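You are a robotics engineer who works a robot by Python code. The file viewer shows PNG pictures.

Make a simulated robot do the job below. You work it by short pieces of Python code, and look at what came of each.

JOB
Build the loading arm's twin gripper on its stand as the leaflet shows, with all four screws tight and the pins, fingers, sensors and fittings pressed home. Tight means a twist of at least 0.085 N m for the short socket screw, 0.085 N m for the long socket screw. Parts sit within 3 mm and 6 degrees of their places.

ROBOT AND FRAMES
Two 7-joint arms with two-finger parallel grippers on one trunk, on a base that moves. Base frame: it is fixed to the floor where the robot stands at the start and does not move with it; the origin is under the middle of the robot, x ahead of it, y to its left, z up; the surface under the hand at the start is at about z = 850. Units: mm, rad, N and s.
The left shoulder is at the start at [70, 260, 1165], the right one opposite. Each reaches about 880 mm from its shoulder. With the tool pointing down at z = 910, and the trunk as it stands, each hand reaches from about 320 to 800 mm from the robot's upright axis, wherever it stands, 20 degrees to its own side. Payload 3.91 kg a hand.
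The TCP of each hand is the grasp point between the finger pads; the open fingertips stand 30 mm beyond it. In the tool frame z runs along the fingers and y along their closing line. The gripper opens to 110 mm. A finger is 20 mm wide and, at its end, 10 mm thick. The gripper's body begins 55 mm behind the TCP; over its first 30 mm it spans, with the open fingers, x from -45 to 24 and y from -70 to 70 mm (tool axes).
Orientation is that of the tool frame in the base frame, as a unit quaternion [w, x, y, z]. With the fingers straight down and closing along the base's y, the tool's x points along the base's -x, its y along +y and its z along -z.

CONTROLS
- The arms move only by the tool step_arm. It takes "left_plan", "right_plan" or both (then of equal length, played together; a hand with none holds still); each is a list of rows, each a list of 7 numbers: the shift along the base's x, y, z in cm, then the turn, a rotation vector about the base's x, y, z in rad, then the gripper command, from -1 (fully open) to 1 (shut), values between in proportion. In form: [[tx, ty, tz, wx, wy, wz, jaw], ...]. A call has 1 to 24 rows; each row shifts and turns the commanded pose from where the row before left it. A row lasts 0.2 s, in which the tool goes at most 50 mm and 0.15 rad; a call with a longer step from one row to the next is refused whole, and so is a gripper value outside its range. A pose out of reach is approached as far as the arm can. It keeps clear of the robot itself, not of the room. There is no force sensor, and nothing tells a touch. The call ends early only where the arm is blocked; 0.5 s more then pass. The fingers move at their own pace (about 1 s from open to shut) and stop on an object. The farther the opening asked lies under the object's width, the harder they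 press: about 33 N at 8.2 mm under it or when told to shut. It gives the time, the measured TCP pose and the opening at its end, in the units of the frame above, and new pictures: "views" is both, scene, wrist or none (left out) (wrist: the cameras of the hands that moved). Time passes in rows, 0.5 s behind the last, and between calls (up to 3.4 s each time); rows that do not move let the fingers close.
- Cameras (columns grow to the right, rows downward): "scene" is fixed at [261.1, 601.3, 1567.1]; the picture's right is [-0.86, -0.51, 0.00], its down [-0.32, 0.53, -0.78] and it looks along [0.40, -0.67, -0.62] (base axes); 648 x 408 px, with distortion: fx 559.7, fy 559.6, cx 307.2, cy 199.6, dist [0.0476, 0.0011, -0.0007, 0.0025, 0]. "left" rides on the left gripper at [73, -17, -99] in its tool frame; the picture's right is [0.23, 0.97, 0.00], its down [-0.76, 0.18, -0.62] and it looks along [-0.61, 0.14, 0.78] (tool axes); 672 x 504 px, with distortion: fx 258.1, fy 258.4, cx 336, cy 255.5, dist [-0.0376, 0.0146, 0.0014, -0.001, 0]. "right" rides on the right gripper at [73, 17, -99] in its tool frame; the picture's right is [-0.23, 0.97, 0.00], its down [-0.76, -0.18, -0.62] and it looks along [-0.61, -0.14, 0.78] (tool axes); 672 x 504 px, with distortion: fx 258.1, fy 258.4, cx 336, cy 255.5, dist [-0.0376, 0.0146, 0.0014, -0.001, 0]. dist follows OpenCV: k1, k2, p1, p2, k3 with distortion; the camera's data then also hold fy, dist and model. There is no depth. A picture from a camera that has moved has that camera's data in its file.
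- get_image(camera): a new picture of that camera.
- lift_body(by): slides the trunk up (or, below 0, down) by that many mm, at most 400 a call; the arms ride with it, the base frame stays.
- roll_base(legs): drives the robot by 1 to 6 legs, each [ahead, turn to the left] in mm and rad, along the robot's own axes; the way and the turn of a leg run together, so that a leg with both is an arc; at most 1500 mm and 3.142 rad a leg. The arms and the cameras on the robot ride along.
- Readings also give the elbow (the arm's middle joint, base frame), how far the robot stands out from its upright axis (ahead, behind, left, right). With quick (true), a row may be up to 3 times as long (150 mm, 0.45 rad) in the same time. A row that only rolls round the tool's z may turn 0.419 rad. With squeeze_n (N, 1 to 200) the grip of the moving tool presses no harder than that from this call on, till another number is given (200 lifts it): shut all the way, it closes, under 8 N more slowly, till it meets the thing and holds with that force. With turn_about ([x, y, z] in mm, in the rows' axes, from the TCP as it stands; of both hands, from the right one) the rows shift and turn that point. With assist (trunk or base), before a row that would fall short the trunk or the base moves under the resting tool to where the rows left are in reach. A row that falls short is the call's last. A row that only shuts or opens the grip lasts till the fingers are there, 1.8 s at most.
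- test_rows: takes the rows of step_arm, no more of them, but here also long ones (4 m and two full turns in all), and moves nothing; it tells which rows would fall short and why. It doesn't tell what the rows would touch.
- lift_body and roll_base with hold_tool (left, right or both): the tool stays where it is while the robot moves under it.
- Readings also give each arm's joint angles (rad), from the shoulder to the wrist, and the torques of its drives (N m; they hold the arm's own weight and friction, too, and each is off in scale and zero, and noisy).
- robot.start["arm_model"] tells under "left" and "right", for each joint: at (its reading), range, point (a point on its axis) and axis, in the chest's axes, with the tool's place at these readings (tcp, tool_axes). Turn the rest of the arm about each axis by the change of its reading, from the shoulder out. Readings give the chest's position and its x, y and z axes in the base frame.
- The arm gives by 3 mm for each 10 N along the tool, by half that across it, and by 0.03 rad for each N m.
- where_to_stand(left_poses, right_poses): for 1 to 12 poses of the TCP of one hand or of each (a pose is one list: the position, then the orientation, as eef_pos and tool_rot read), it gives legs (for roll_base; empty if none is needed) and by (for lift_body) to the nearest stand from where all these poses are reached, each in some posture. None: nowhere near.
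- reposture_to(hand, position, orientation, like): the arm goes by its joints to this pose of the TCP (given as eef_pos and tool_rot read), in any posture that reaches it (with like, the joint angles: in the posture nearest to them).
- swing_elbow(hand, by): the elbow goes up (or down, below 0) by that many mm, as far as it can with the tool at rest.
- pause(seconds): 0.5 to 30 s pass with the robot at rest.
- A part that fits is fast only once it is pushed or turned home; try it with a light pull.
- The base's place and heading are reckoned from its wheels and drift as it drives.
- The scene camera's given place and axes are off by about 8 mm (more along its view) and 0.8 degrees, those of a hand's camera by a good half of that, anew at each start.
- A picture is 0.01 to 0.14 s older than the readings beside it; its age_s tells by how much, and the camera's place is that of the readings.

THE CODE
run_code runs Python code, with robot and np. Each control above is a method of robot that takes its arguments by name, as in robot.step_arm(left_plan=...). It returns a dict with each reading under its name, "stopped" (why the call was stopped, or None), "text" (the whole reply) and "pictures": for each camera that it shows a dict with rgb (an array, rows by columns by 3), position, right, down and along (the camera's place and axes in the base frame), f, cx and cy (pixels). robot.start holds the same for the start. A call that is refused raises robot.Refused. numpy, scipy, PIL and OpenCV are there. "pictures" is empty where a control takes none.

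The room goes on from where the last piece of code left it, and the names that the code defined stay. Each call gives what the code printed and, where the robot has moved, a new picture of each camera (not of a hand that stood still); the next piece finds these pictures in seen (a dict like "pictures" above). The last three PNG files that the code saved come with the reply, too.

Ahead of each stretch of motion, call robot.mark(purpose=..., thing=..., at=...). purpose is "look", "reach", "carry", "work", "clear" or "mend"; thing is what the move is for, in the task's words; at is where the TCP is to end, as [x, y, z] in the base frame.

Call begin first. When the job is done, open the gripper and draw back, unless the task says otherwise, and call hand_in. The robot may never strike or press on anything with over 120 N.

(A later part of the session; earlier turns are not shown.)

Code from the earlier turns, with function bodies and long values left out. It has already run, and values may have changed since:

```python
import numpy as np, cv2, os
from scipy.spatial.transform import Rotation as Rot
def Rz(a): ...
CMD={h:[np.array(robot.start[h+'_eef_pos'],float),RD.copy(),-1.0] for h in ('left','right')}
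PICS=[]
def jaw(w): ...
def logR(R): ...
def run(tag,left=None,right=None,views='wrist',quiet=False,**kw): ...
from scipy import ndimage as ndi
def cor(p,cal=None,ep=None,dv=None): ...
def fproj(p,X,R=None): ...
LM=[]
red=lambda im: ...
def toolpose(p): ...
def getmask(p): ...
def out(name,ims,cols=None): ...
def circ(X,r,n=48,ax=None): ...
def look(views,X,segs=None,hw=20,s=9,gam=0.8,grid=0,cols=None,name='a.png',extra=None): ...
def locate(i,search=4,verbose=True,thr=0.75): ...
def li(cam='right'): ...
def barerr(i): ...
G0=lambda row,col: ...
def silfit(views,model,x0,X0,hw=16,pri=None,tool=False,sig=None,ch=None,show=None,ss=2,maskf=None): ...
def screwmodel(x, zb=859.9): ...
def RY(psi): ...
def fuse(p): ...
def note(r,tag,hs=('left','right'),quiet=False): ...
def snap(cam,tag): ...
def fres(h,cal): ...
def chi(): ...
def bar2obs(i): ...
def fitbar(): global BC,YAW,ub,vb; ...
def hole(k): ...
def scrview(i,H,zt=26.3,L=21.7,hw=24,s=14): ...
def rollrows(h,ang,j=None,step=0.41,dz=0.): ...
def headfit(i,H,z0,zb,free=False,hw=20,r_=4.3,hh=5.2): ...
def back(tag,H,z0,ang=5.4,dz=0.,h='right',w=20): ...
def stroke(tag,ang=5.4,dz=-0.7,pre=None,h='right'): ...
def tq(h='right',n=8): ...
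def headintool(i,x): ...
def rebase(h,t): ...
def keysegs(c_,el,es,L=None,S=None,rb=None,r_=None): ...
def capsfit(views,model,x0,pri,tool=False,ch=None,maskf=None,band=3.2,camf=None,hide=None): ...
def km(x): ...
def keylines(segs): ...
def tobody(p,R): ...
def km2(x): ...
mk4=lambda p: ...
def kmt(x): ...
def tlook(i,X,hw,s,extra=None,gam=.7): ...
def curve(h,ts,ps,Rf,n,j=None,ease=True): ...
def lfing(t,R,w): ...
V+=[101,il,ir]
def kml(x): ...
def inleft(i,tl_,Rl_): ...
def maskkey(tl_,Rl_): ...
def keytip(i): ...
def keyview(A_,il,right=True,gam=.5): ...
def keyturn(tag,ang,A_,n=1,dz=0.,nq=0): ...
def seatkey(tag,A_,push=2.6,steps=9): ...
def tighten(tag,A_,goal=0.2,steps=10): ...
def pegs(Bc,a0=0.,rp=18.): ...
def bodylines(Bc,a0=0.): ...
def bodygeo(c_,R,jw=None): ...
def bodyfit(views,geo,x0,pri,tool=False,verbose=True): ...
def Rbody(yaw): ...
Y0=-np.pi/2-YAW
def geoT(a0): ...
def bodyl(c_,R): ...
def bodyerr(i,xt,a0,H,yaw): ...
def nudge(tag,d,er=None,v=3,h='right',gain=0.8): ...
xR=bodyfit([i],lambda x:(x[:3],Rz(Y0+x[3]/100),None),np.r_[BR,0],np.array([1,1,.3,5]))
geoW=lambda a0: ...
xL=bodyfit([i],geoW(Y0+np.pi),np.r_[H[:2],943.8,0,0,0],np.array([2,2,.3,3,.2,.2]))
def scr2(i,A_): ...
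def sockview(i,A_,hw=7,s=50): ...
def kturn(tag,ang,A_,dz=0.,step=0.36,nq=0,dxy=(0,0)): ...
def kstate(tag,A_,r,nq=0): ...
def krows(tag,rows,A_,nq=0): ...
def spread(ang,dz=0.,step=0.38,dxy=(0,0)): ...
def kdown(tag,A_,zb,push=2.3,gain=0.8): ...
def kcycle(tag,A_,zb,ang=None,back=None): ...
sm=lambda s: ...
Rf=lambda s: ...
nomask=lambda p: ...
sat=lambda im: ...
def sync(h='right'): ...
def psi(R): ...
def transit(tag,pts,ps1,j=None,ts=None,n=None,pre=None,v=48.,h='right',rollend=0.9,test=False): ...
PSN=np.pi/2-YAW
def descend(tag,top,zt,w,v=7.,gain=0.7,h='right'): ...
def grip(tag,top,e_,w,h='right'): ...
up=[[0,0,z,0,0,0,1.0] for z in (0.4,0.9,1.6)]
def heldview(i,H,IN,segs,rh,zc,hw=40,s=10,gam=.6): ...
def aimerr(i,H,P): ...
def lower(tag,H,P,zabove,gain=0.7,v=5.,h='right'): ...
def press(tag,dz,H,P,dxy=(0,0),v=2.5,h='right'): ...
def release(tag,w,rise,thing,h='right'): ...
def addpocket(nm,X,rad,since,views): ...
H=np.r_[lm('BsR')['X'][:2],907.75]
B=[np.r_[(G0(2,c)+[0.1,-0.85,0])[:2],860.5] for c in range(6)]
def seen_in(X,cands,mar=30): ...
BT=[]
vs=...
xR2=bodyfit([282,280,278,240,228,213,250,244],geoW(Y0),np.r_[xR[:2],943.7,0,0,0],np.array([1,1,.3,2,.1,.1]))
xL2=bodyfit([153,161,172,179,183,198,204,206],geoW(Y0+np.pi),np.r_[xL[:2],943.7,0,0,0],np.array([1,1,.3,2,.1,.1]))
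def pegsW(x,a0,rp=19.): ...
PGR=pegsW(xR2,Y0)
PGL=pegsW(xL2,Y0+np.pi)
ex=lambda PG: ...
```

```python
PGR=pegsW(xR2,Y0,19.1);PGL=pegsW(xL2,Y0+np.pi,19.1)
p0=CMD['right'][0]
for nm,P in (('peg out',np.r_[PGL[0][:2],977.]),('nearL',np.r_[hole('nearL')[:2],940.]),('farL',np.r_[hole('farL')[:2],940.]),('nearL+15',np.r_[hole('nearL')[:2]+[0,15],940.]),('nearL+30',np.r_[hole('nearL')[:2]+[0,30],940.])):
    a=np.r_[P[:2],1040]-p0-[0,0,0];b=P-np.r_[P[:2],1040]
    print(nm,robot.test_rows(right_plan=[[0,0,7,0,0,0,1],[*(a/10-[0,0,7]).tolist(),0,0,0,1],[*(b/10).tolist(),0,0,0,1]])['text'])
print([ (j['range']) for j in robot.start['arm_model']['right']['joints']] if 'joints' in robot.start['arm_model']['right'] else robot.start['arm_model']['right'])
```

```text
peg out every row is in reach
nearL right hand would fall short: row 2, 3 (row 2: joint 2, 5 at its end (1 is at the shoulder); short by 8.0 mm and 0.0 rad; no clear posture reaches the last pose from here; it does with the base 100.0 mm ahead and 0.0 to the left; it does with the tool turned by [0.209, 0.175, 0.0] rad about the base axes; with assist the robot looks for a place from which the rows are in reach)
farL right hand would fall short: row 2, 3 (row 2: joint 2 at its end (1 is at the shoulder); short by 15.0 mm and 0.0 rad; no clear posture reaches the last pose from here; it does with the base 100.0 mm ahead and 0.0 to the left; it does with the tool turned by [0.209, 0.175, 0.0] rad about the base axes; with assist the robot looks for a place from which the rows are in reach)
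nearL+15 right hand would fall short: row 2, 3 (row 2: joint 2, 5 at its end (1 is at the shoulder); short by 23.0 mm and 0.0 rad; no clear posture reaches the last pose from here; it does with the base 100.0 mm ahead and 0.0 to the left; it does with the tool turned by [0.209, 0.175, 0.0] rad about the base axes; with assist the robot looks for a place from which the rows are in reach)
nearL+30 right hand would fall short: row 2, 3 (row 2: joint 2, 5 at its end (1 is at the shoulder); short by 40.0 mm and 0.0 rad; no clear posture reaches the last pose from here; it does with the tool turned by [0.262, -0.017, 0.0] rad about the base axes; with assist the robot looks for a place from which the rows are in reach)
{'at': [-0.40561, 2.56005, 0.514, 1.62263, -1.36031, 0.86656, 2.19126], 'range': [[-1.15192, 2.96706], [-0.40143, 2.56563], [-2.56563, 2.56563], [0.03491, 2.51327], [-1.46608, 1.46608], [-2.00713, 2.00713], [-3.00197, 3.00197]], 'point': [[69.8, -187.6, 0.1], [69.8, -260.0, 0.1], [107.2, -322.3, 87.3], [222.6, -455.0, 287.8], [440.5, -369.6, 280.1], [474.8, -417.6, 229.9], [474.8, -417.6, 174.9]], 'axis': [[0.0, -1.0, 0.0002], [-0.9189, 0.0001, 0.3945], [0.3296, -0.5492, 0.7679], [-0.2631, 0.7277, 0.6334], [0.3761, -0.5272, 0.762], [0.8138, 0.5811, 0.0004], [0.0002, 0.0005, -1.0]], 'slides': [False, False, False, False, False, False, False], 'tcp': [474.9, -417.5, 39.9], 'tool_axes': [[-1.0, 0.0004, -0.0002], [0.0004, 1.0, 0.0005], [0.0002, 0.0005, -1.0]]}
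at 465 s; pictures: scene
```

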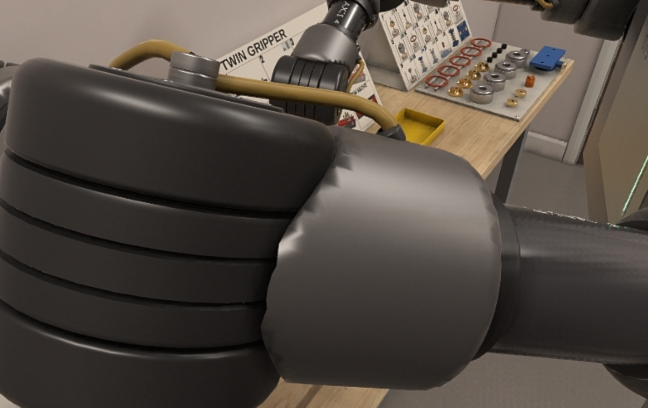

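```python
B=[np.r_[B[c][:2]+[-0.95,0.05],891.3] for c in range(6)]
i,r=release('n2r',26,32,'second sensor')
out('b.png',look([i],H+[0,0,28],[(7.5,907.8,910.5),(6,953.7,963)],hw=50,s=8,name=None,gam=.7))
t,R=sync()
robot.mark(purpose='reach',thing='brass finger 1',at=[float(B[0][0]),float(B[0][1]),900.])
i,r=transit('f1a',[[590,10,1004],[610,-85,975],B[0]+[0,0,36]],PSN,j=jaw(28))
def brassfit(i,top):
    md=lambda x:[(np.r_[x[:2],top[2]-9.3],np.r_[x[:2],top[2]],3.75)]
    x,e_=silfit([i],md,top[:2],top-[0,0,5],hw=26,pri=np.array([2,2.]),ch=red,maskf=lambda p:ndi.binary_dilation(getmask(p),iterations=4));print('  tip at',x,'vs map',x-top[:2],e_);return np.r_[x,top[2]]
BS=[(7,860.5,882),(3.75,882,891.3)]
T_=brassfit(i,B[0]);t,R=toolpose(PICS[i]);print(R.T@(T_-t))
out('a.png',look([i],B[0]-[0,0,15],BS,hw=45,s=9,name=None,gam=.7))
```

```text
loc 283 n2r 21 med 0.10 max 0.30 dv [-0.7   0.06  0.76  0.3   1.06 -0.44] tool [ 580.24   82.24 1005.23] -cmd [-0.2   0.84  0.6 ] rot [-3.49 -8.89 -1.98]
right max step 4.94 0.0
f1a right cmd [ 614.6 -117.4  927.3] d [-1.5  1.4  1.1] dr(mrad) [ 3.  6. -2.] w 27.9 q [ 1.62  0.53 -2.11  1.86 -1.06 -0.1   1.61] camd [-1.02  1.86  0.7 ]
loc 284 f1a 5 med 0.06 max 0.15 dv [ 0.55 -0.33 -0.24 -0.39 -0.48 -0.67] tool [ 613.88 -116.08  927.99] -cmd [-0.73  1.36  0.69] rot [ 2.3   3.97 -2.47]
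  tip at [ 614.37 -117.8 ] vs map [-0.24 -0.35] 4.28
[ 1.73 -0.79 36.68]
at 469 s; pictures: scene, right, b.png, a.png
```

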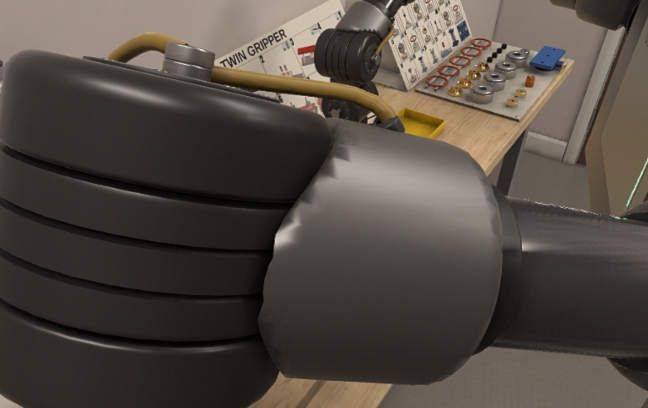

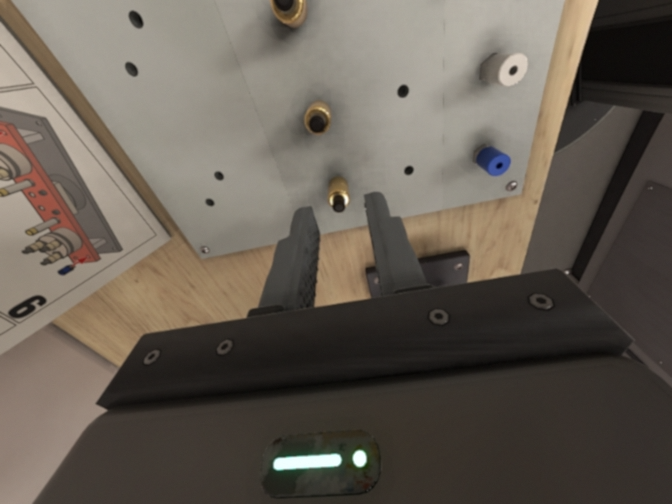

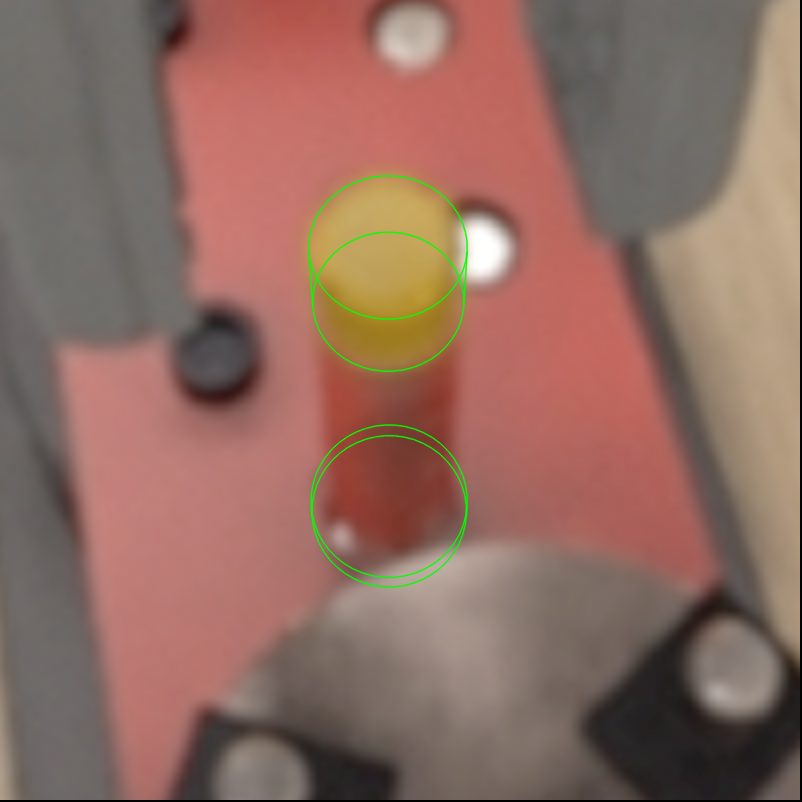

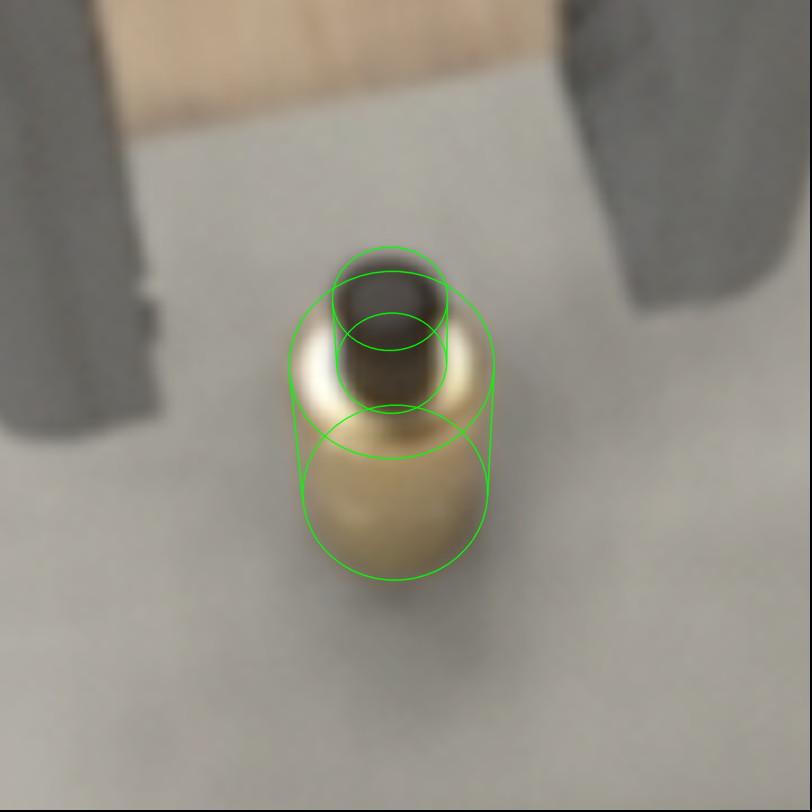

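```python
e_=descend('f1b',B[0],8.7,22)
i,e_,r=grip('f1g',B[0],e_,22);t,R=toolpose(PICS[i])
T_=brassfit(i,B[0]);print(R.T@(T_-t))
out('a.png',look([i],B[0]-[0,0,15],BS,hw=45,s=9,name=None,gam=.7)+look([i],B[0]-[0,0,15],None,hw=45,s=9,name=None,gam=.7))
```

```text
loc 285 f1b 5 med 0.07 max 0.10 dv [-0.18  0.23  0.34  0.17 -0.22  0.05] tool [ 615.88 -117.98  897.74] -cmd [ 0.76  0.42 -1.57] rot [ 2.31  7.38 -2.23]
top in tool [-0.42  1.29  6.45]
loc 286 f1g 5 med 0.06 max 0.13 dv [-0.02  0.23  1.04  0.05 -0.12 -0.16] tool [ 615.   -118.43  897.7 ] -cmd [ 0.78 -0.11 -1.61] rot [ 2.38  6.93 -2.47]
gripped, top in tool [-0.94  0.46  6.4 ] w 12.4
  tip at [ 615.13 -118.2 ] vs map [ 0.53 -0.75] 1.8
[-0.24 -0.14  6.4 ]
at 471 s; pictures: scene, right, a.png
```

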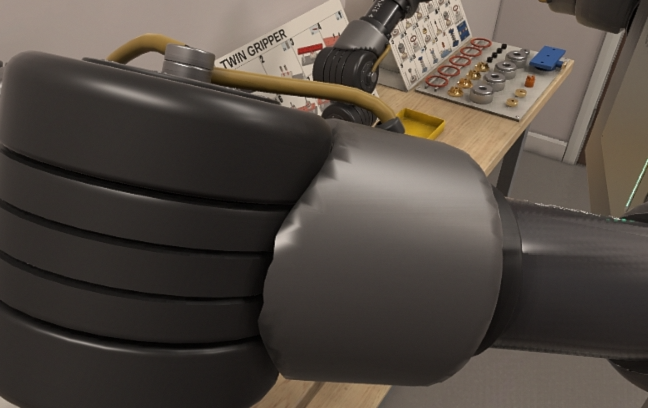

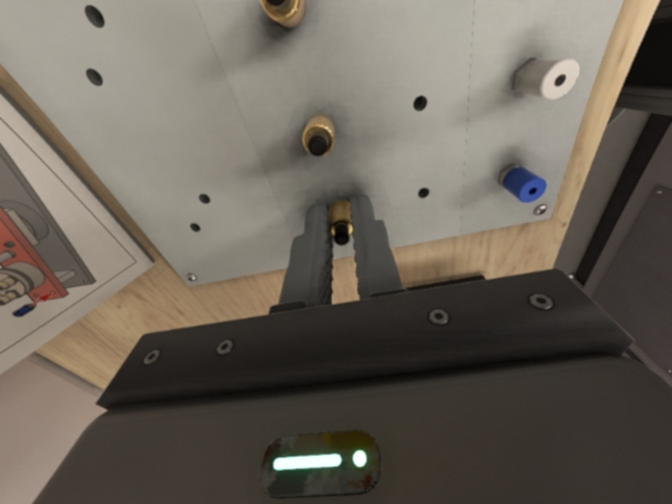

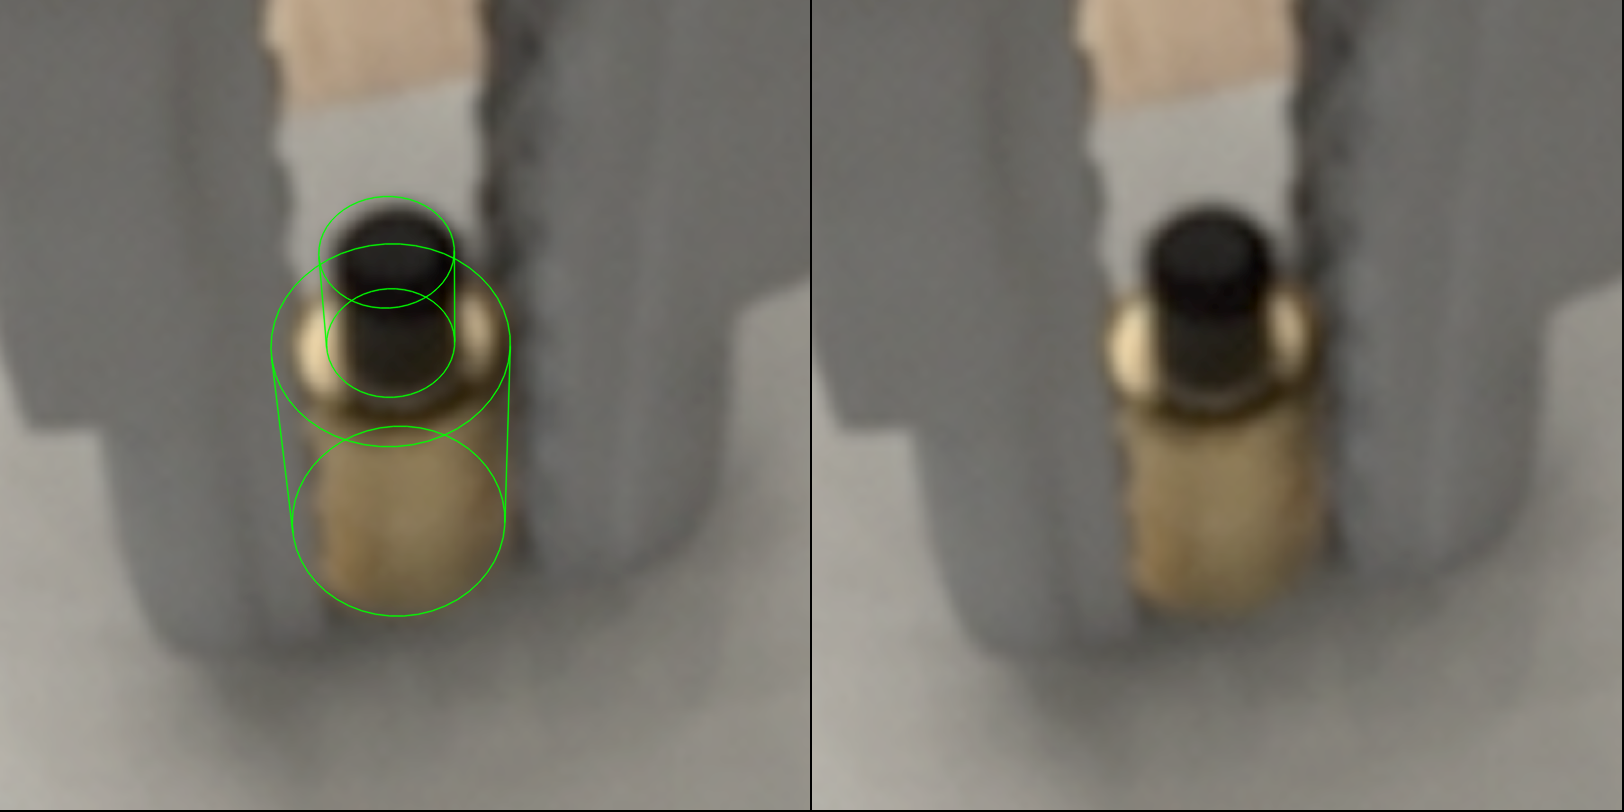

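```python
IN=np.array([-0.7,-0.05,6.4]);PN=np.r_[IN[:2],IN[2]+30.8];H=np.r_[PGL[0][:2],945.8]
robot.mark(purpose='carry',thing='brass finger 1',at=[float(H[0]),float(H[1]),983.])
t,R=sync()
i,r=transit('f1c',[[610,-90,985],[595,40,1020],[594,190,1020],[H[0],H[1],1002]],PSN,pre=up)
d,t,R=aimerr(i,H,PN)
def pegview(i,H,IN,hw=36,s=11):
    t,R=toolpose(PICS[i]);ex=[circ(H,3.1),circ(H+[0,0,10],3.1)]+[circ(t+R@(IN+[0,0,z]),r_) for r_,z in ((3.75,0),(7,9.3),(7,30.8))];X=t+R@(IN+[0,0,24])
    return look([i],X,None,hw=hw,s=s,name=None,gam=.6,extra=ex)+look([i],X,None,hw=hw,s=s,name=None,gam=.6)
out('a.png',pegview(i,H,IN))
```

```text
right max step 4.94 0.0
f1c right cmd [ 594.1  224.3 1002. ] d [-2.4  1.1  1.6] dr(mrad) [ 4. -4.  5.] w 12.4 q [ 1.69 -0.36 -2.02  1.02 -1.2   0.34  1.73] camd [-1.59 -0.07  0.2 ]
loc 287 f1c 5 med 0.11 max 0.19 dv [-0.39  0.27  0.23  0.41  0.53  0.23] tool [ 591.71  225.24 1003.25] -cmd [-2.37  0.96  1.25] rot [ 2.91 -4.63  5.8 ]
  to go [  2.09  -1.76 -20.25] tilt [4.6 2.9]
at 474 s; pictures: scene, right, a.png
```

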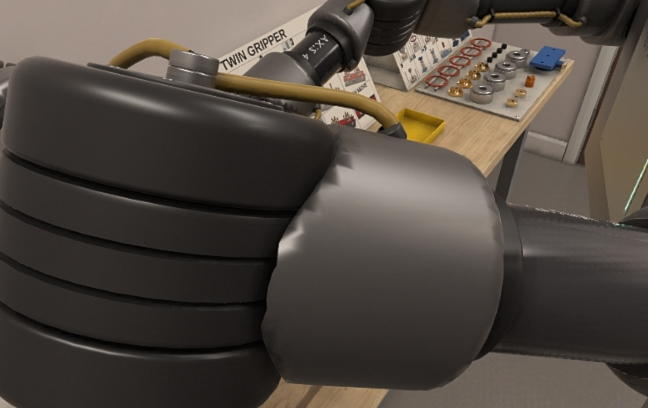

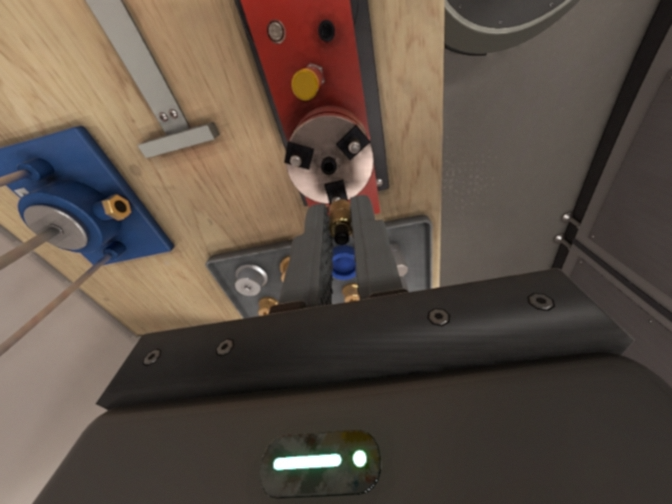

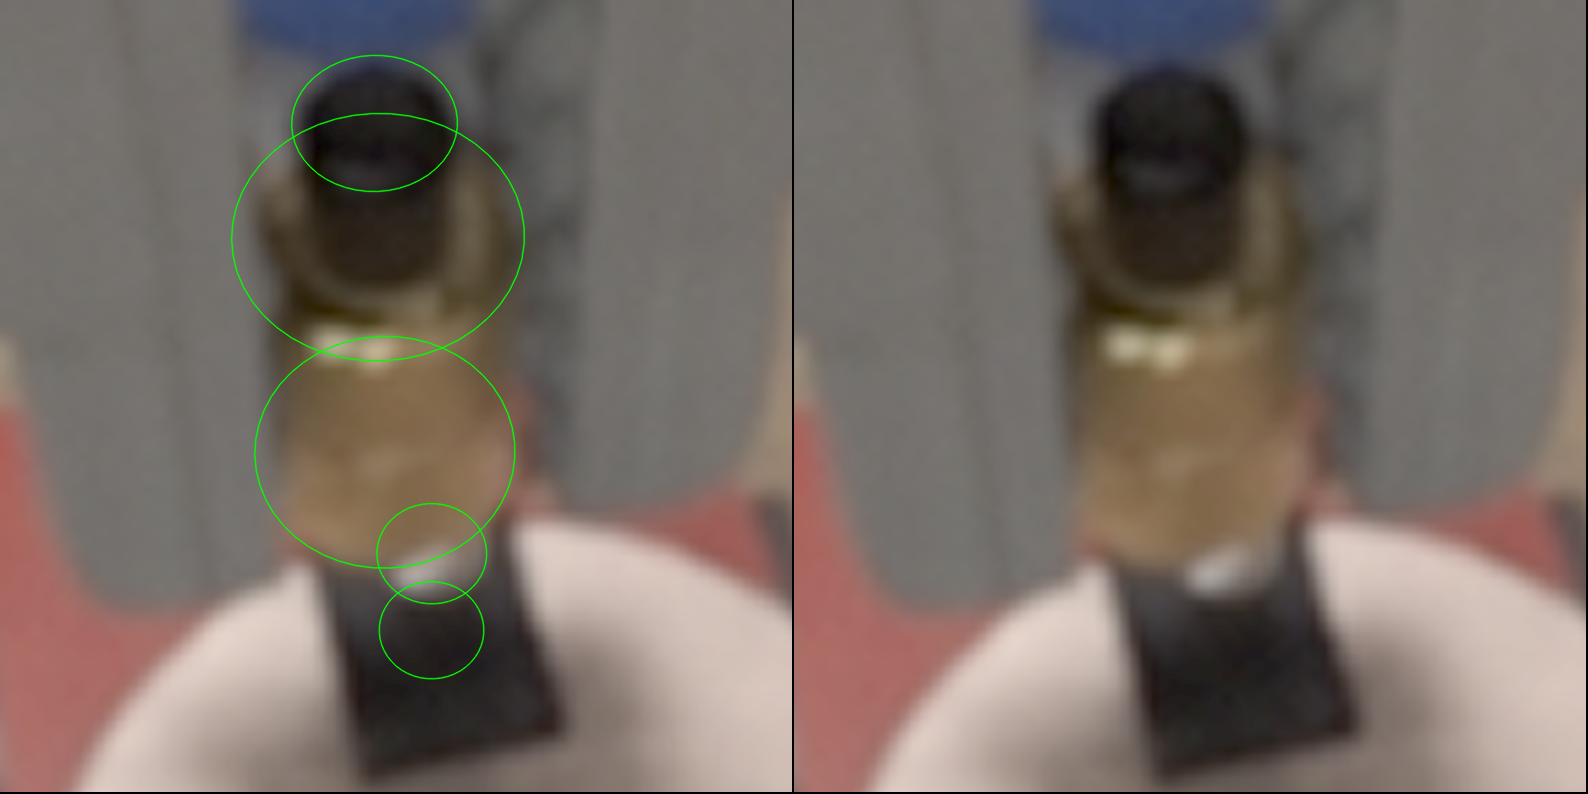

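```python
def lower(tag,H,P,zabove,gain=0.7,v=5.,h='right'):
    i=li(h);t,R=toolpose(PICS[i]);d=H-(t+R@P);er=logR(RY(psi(R))@R.T);er=er*0.8 if np.linalg.norm(er)>0.009 else er*0;Rn=Rot.from_rotvec(er).as_matrix()@CMD[h][1];p0=CMD[h][0].copy()
    sh=np.cross(er,R@P);dxy=np.r_[d[:2]*gain-sh[:2],0];dz=d[2]+zabove
    rows=[[float(x) for x in np.r_[(dxy+[0,0,dz*.25])/10,er,CMD[h][2]]]];n=max(1,int(np.ceil(abs(dz*.75)/v)));rows+=[[0.,0.,float(dz*.75/n/10),0.,0.,0.,CMD[h][2]]]*n
    r=run(tag,**{h:rows},quiet=True);i=li(h);t,R=locate(i,verbose=False);d=H-(t+R@P)
    print(tag,'n',sum(i in l['obs'] for l in LM),'to go',d,'t-cmd',t-CMD[h][0],'tilt',(1e3*R[:2,2]).round(1),'tq',r[h+'_joint torques'][:4],r[h+'_width'],r['stopped'] or '');return i,d,r
i,d,r=lower('f1d',H,PN,12.0,gain=0.75,v=3.5)
if np.hypot(d[0],d[1])<1.6: i,d,r=lower('f1e',H,PN,6.0,gain=0.5,v=2.2)
out('a.png',pegview(i,H,IN));print(r['right_joint angles'])
```

```text
f1d n 5 to go [ -1.48   0.32 -11.17] t-cmd [-0.37  0.19  0.42] tilt [4.6 3.3] tq [23.18, 4.86, 5.57, -2.44] 12.4 
f1e n 5 to go [-0.02 -0.41 -9.31] t-cmd [-1.11  0.61  3.72] tilt [5.4 7.1] tq [20.38, 5.39, 3.18, -1.85] 12.4 
[1.67, -0.36, -2.028, 1.012, -1.183, 0.332, 1.717]
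at 476 s; pictures: scene, right, a.png
```

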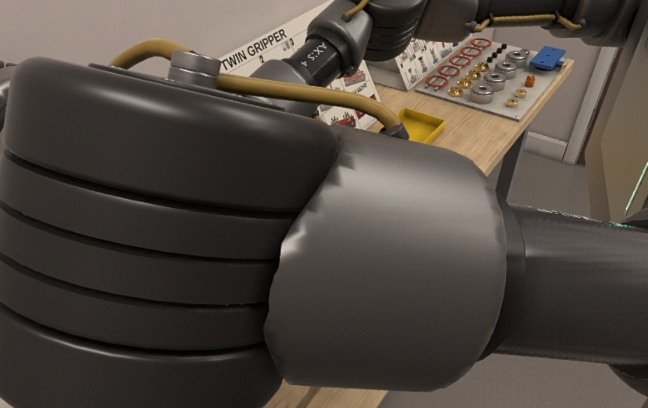

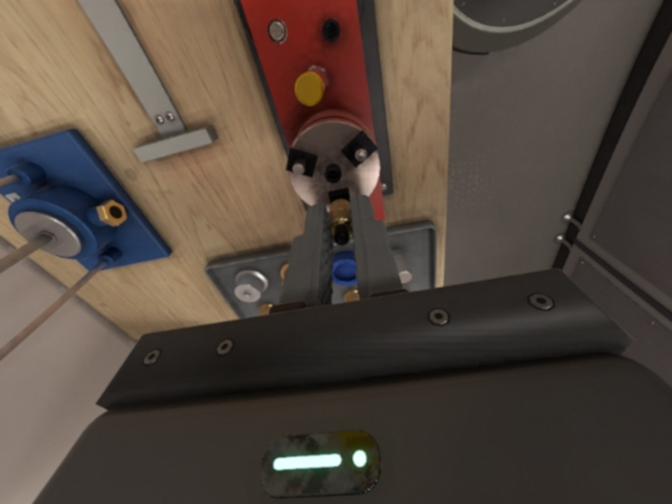

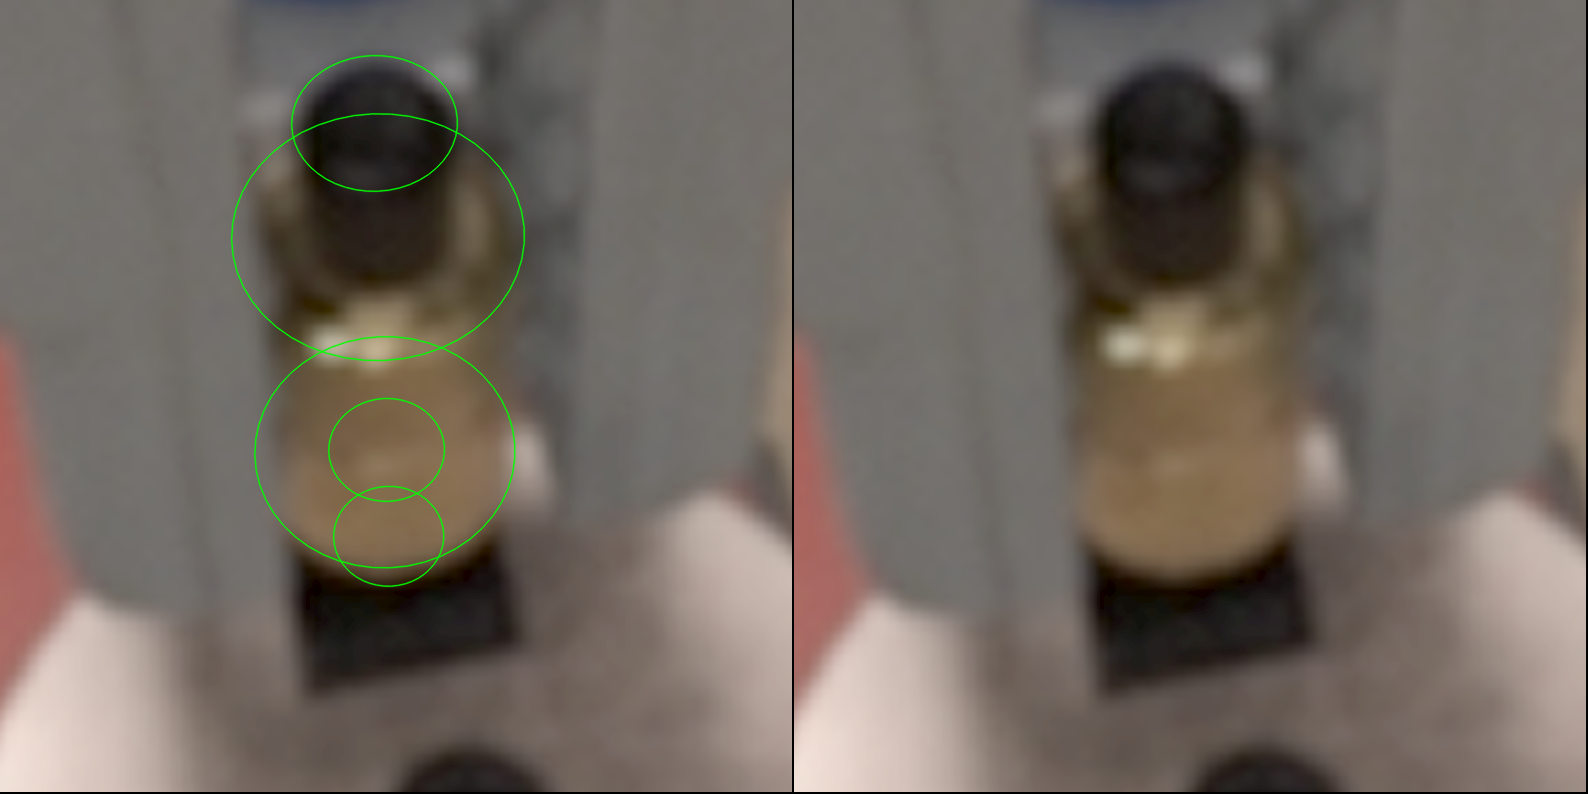

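```python
xb=bodyfit([i],geoW(Y0+np.pi),xL2,np.array([1,1,.05,.1,.05,.05]));print('body seen at',xb[:2]-xL2[:2])
xb=bodyfit([287],geoW(Y0+np.pi),xL2,np.array([1,1,.05,.1,.05,.05]));print('body seen at',xb[:2]-xL2[:2])
snap('left','side');il=li('left');locate(il,search=6);t,R=toolpose(PICS[i])
ex=[circ(H,3.1),circ(H+[0,0,10],3.1)]+[circ(t+R@(IN+[0,0,z]),r_) for r_,z in ((3.75,0),(7,9.3),(7,30.8))]
out('a.png',look([il],H+[0,0,15],None,hw=30,s=13,name=None,extra=ex,gam=.6)+look([il],H+[0,0,15],None,hw=30,s=13,name=None,gam=.6))
out('b.png',look([287],B[0]*0+[594,224,950],None,hw=30,s=13,name=None,gam=.6)+look([k for k in range(280,len(PICS)) if PICS[k]['tag']=='f1d'],H+[0,0,5],None,hw=30,s=13,name=None,gam=.6))
```

```text
body [592.22 205.37 944.05   0.05  -0.02  -0.05] 102 rms 0.27
body seen at [-0.18  0.11]
body [592.56 205.26 944.06   0.1   -0.02  -0.05] 112 rms 0.34
body seen at [0.16 0.01]
loc 290 side 12 med 0.09 max 0.22 dv [-0.15  0.05 -0.28  0.5  -0.01  0.3 ] tool [ 597.77  460.69 1115.21] -cmd [-2.23  0.69  0.21] rot [-2.52 -2.38 10.83]
at 476 s; pictures: a.png, b.png
```

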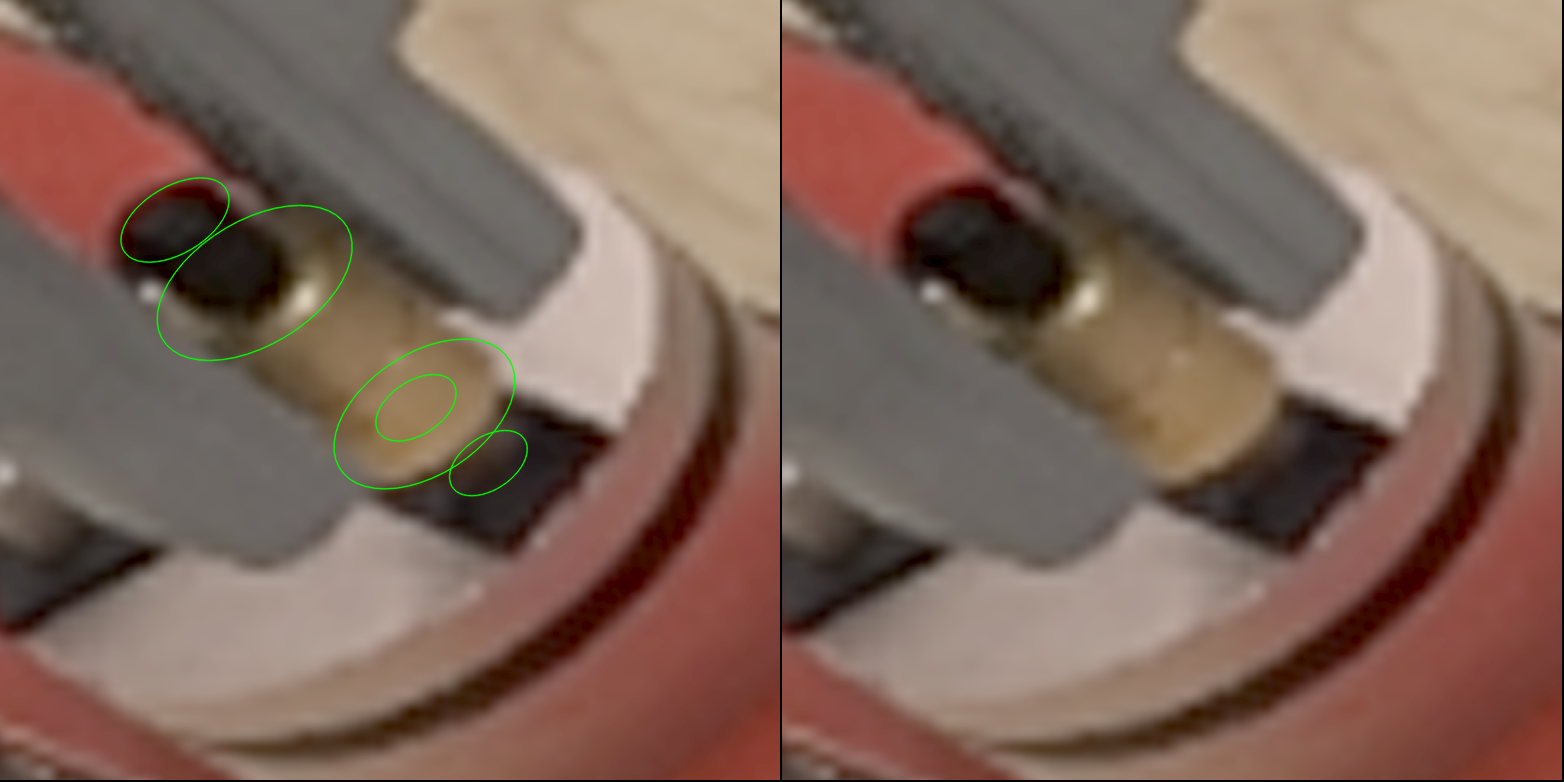

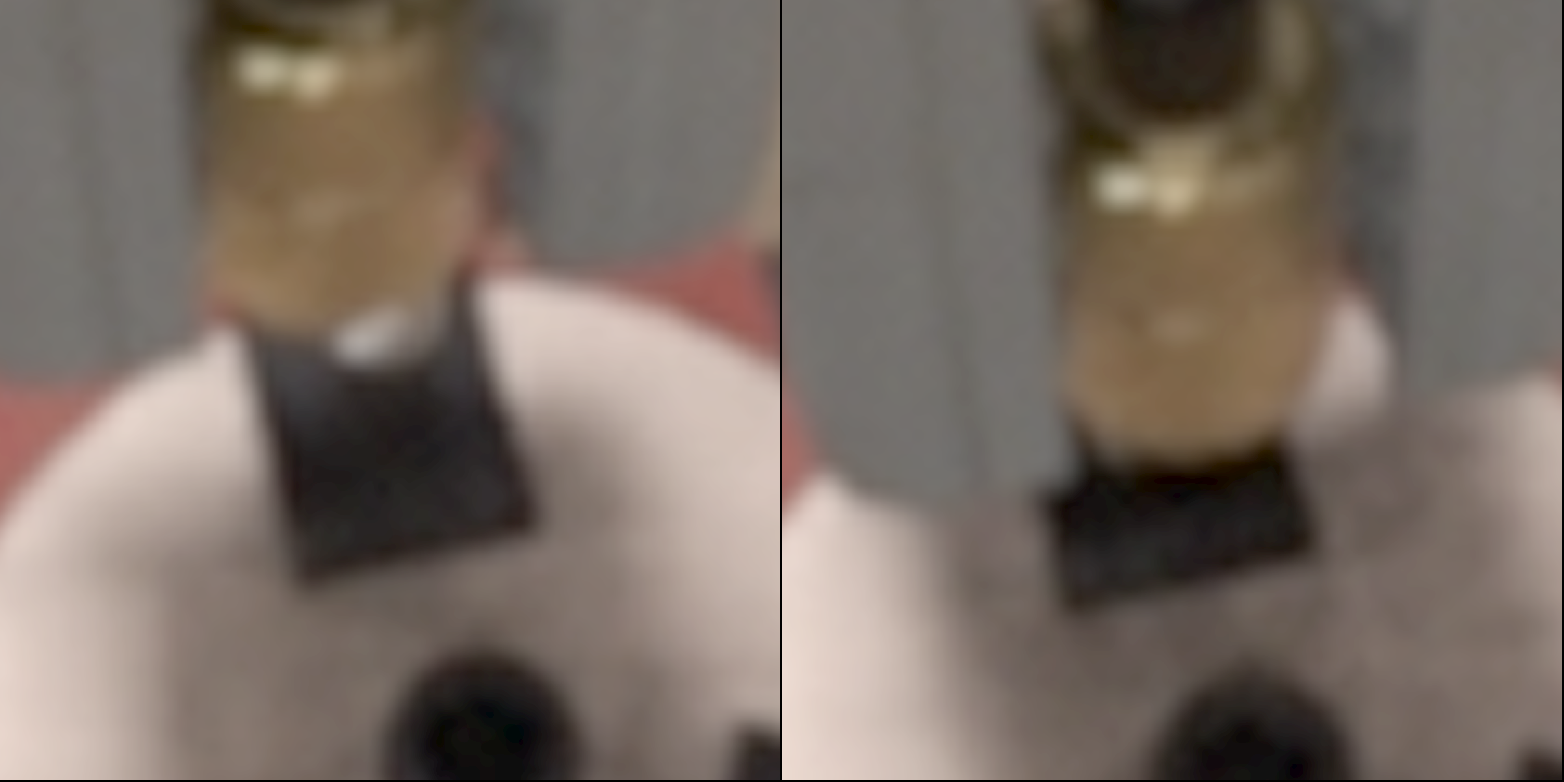

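```python
IN=np.array([-0.05,-0.05,6.4]);PN=np.r_[IN[:2],IN[2]+30.8]
i,d,r=press('f1f',2.0,H,PN,(0.3,0.4),v=2.5)
```

```text
f1f n 5 to go [-0.31  0.15 -8.37] t-cmd [-0.98  0.4   0.79] tilt [2.8 4.7] tq [24.56, 5.25, 4.44, -2.63] 12.4
at 477 s; pictures: scene
```

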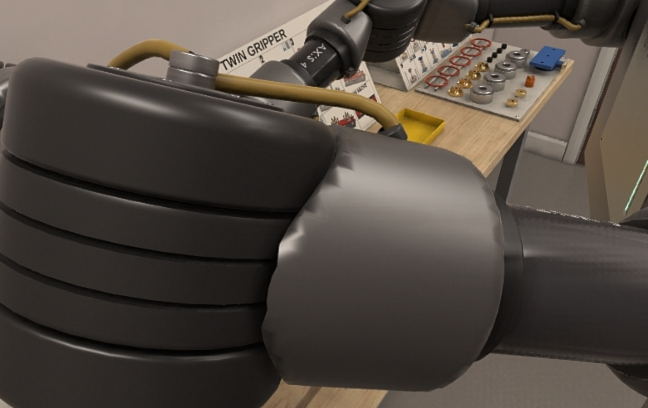

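```python
robot.mark(purpose='work',thing='brass finger 1 (press home)',at=[float(H[0]),float(H[1]),983.])
i,d,r=press('f1h',-4.5,H,PN,v=1.6)
if d[2]>-5.2: i,d,r=press('f1p',d[2]-4.0,H,PN,v=2.5)
out('a.png',pegview(i,H,IN))
```

```text
f1h n 5 to go [-0.37  0.01 -4.43] t-cmd [-0.87  0.5   1.35] tilt [1.4 5.6] tq [22.59, 5.87, 3.3, -3.22] 12.4 
f1p n 5 to go [-0.11 -0.19 -1.22] t-cmd [-1.23  0.68  6.57] tilt [4.1 6.1] tq [17.81, 5.8, 1.83, -1.21] 12.4
at 479 s; pictures: scene, right, a.png
```

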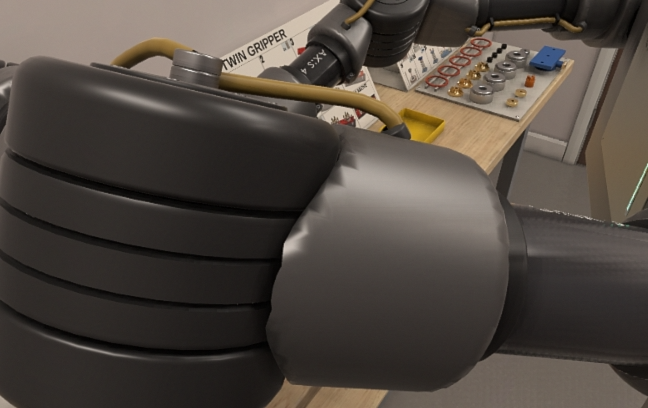

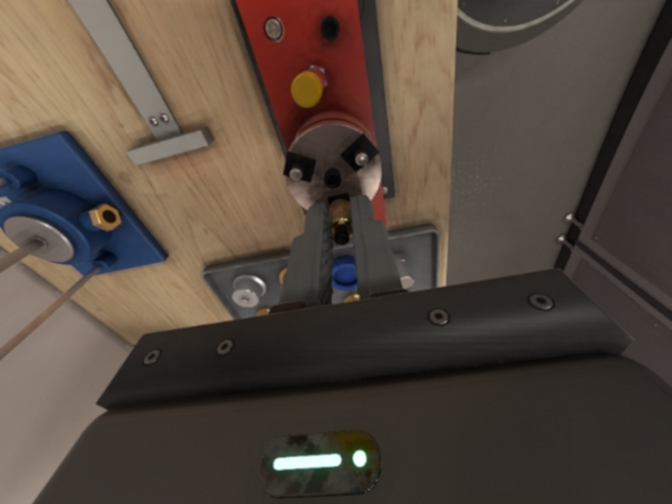

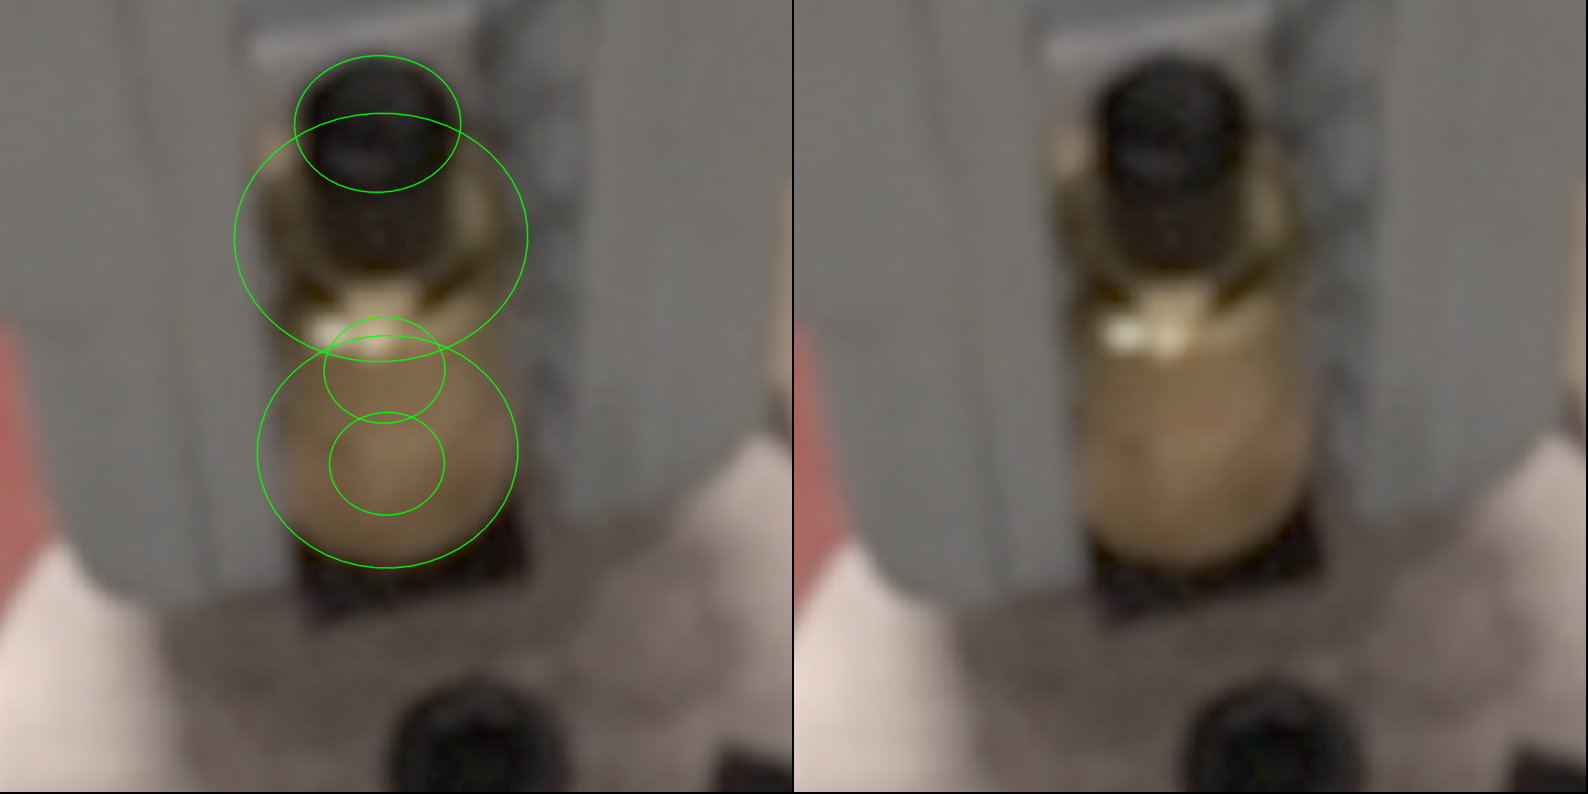

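```python
i,d,r=press('f1q',-4.0,H,PN,v=2.0)
snap('left','side');il=li('left');locate(il,search=6,verbose=False);t,R=toolpose(PICS[i])
ex=[circ(H,6.6)]+[circ(t+R@(IN+[0,0,z]),r_) for r_,z in ((3.75,0),(6.6,9.3))]
out('a.png',look([il],H+[0,0,10],None,hw=30,s=13,name=None,extra=ex,gam=.6)+look([il],H+[0,0,10],None,hw=30,s=13,name=None,gam=.6))
out('b.png',pegview(i,H,IN))
```

```text
f1q n 5 to go [ 0.   -0.17  0.46] t-cmd [-1.42  0.55  8.88] tilt [6.3 9. ] tq [15.35, 5.12, 0.69, -1.2] 12.5
at 479 s; pictures: scene, a.png, b.png
```

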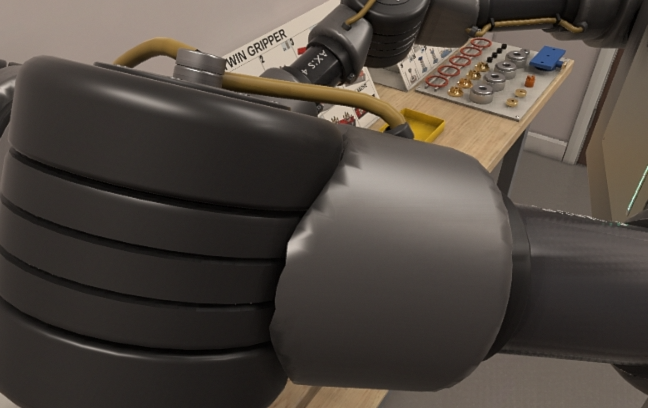

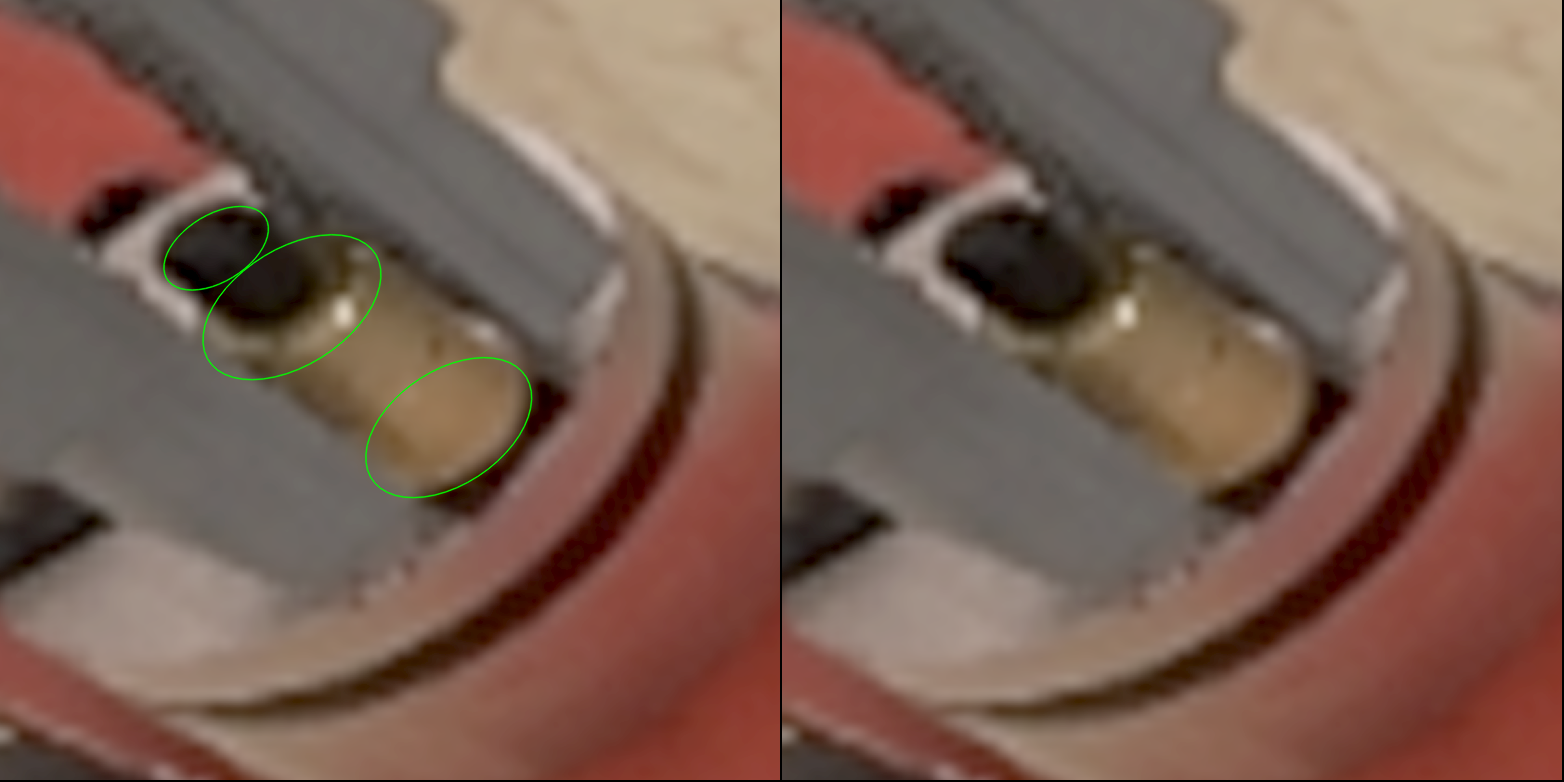

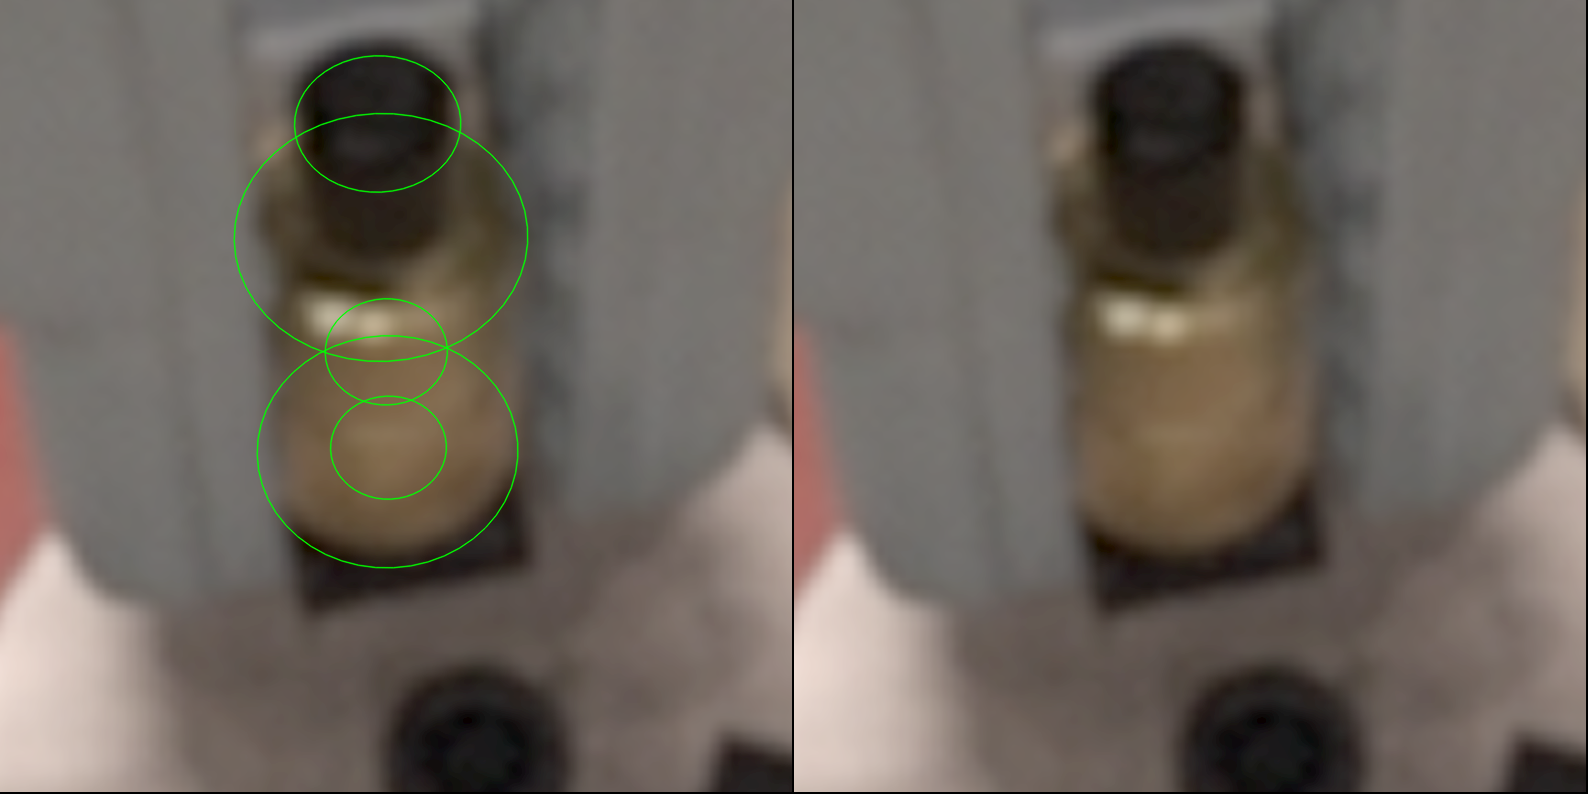

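```python
i,d,r=press('f1t',8.4+1.9,H,PN,v=4)
out('b.png',pegview(i,H,IN))
```

```text
f1t n 5 to go [ 0.04 -0.07  0.27] t-cmd [-1.42  0.53 -1.22] tilt [5.2 6.8] tq [25.53, 6.48, 4.74, -2.84] 12.4
at 480 s; pictures: scene, b.png
```

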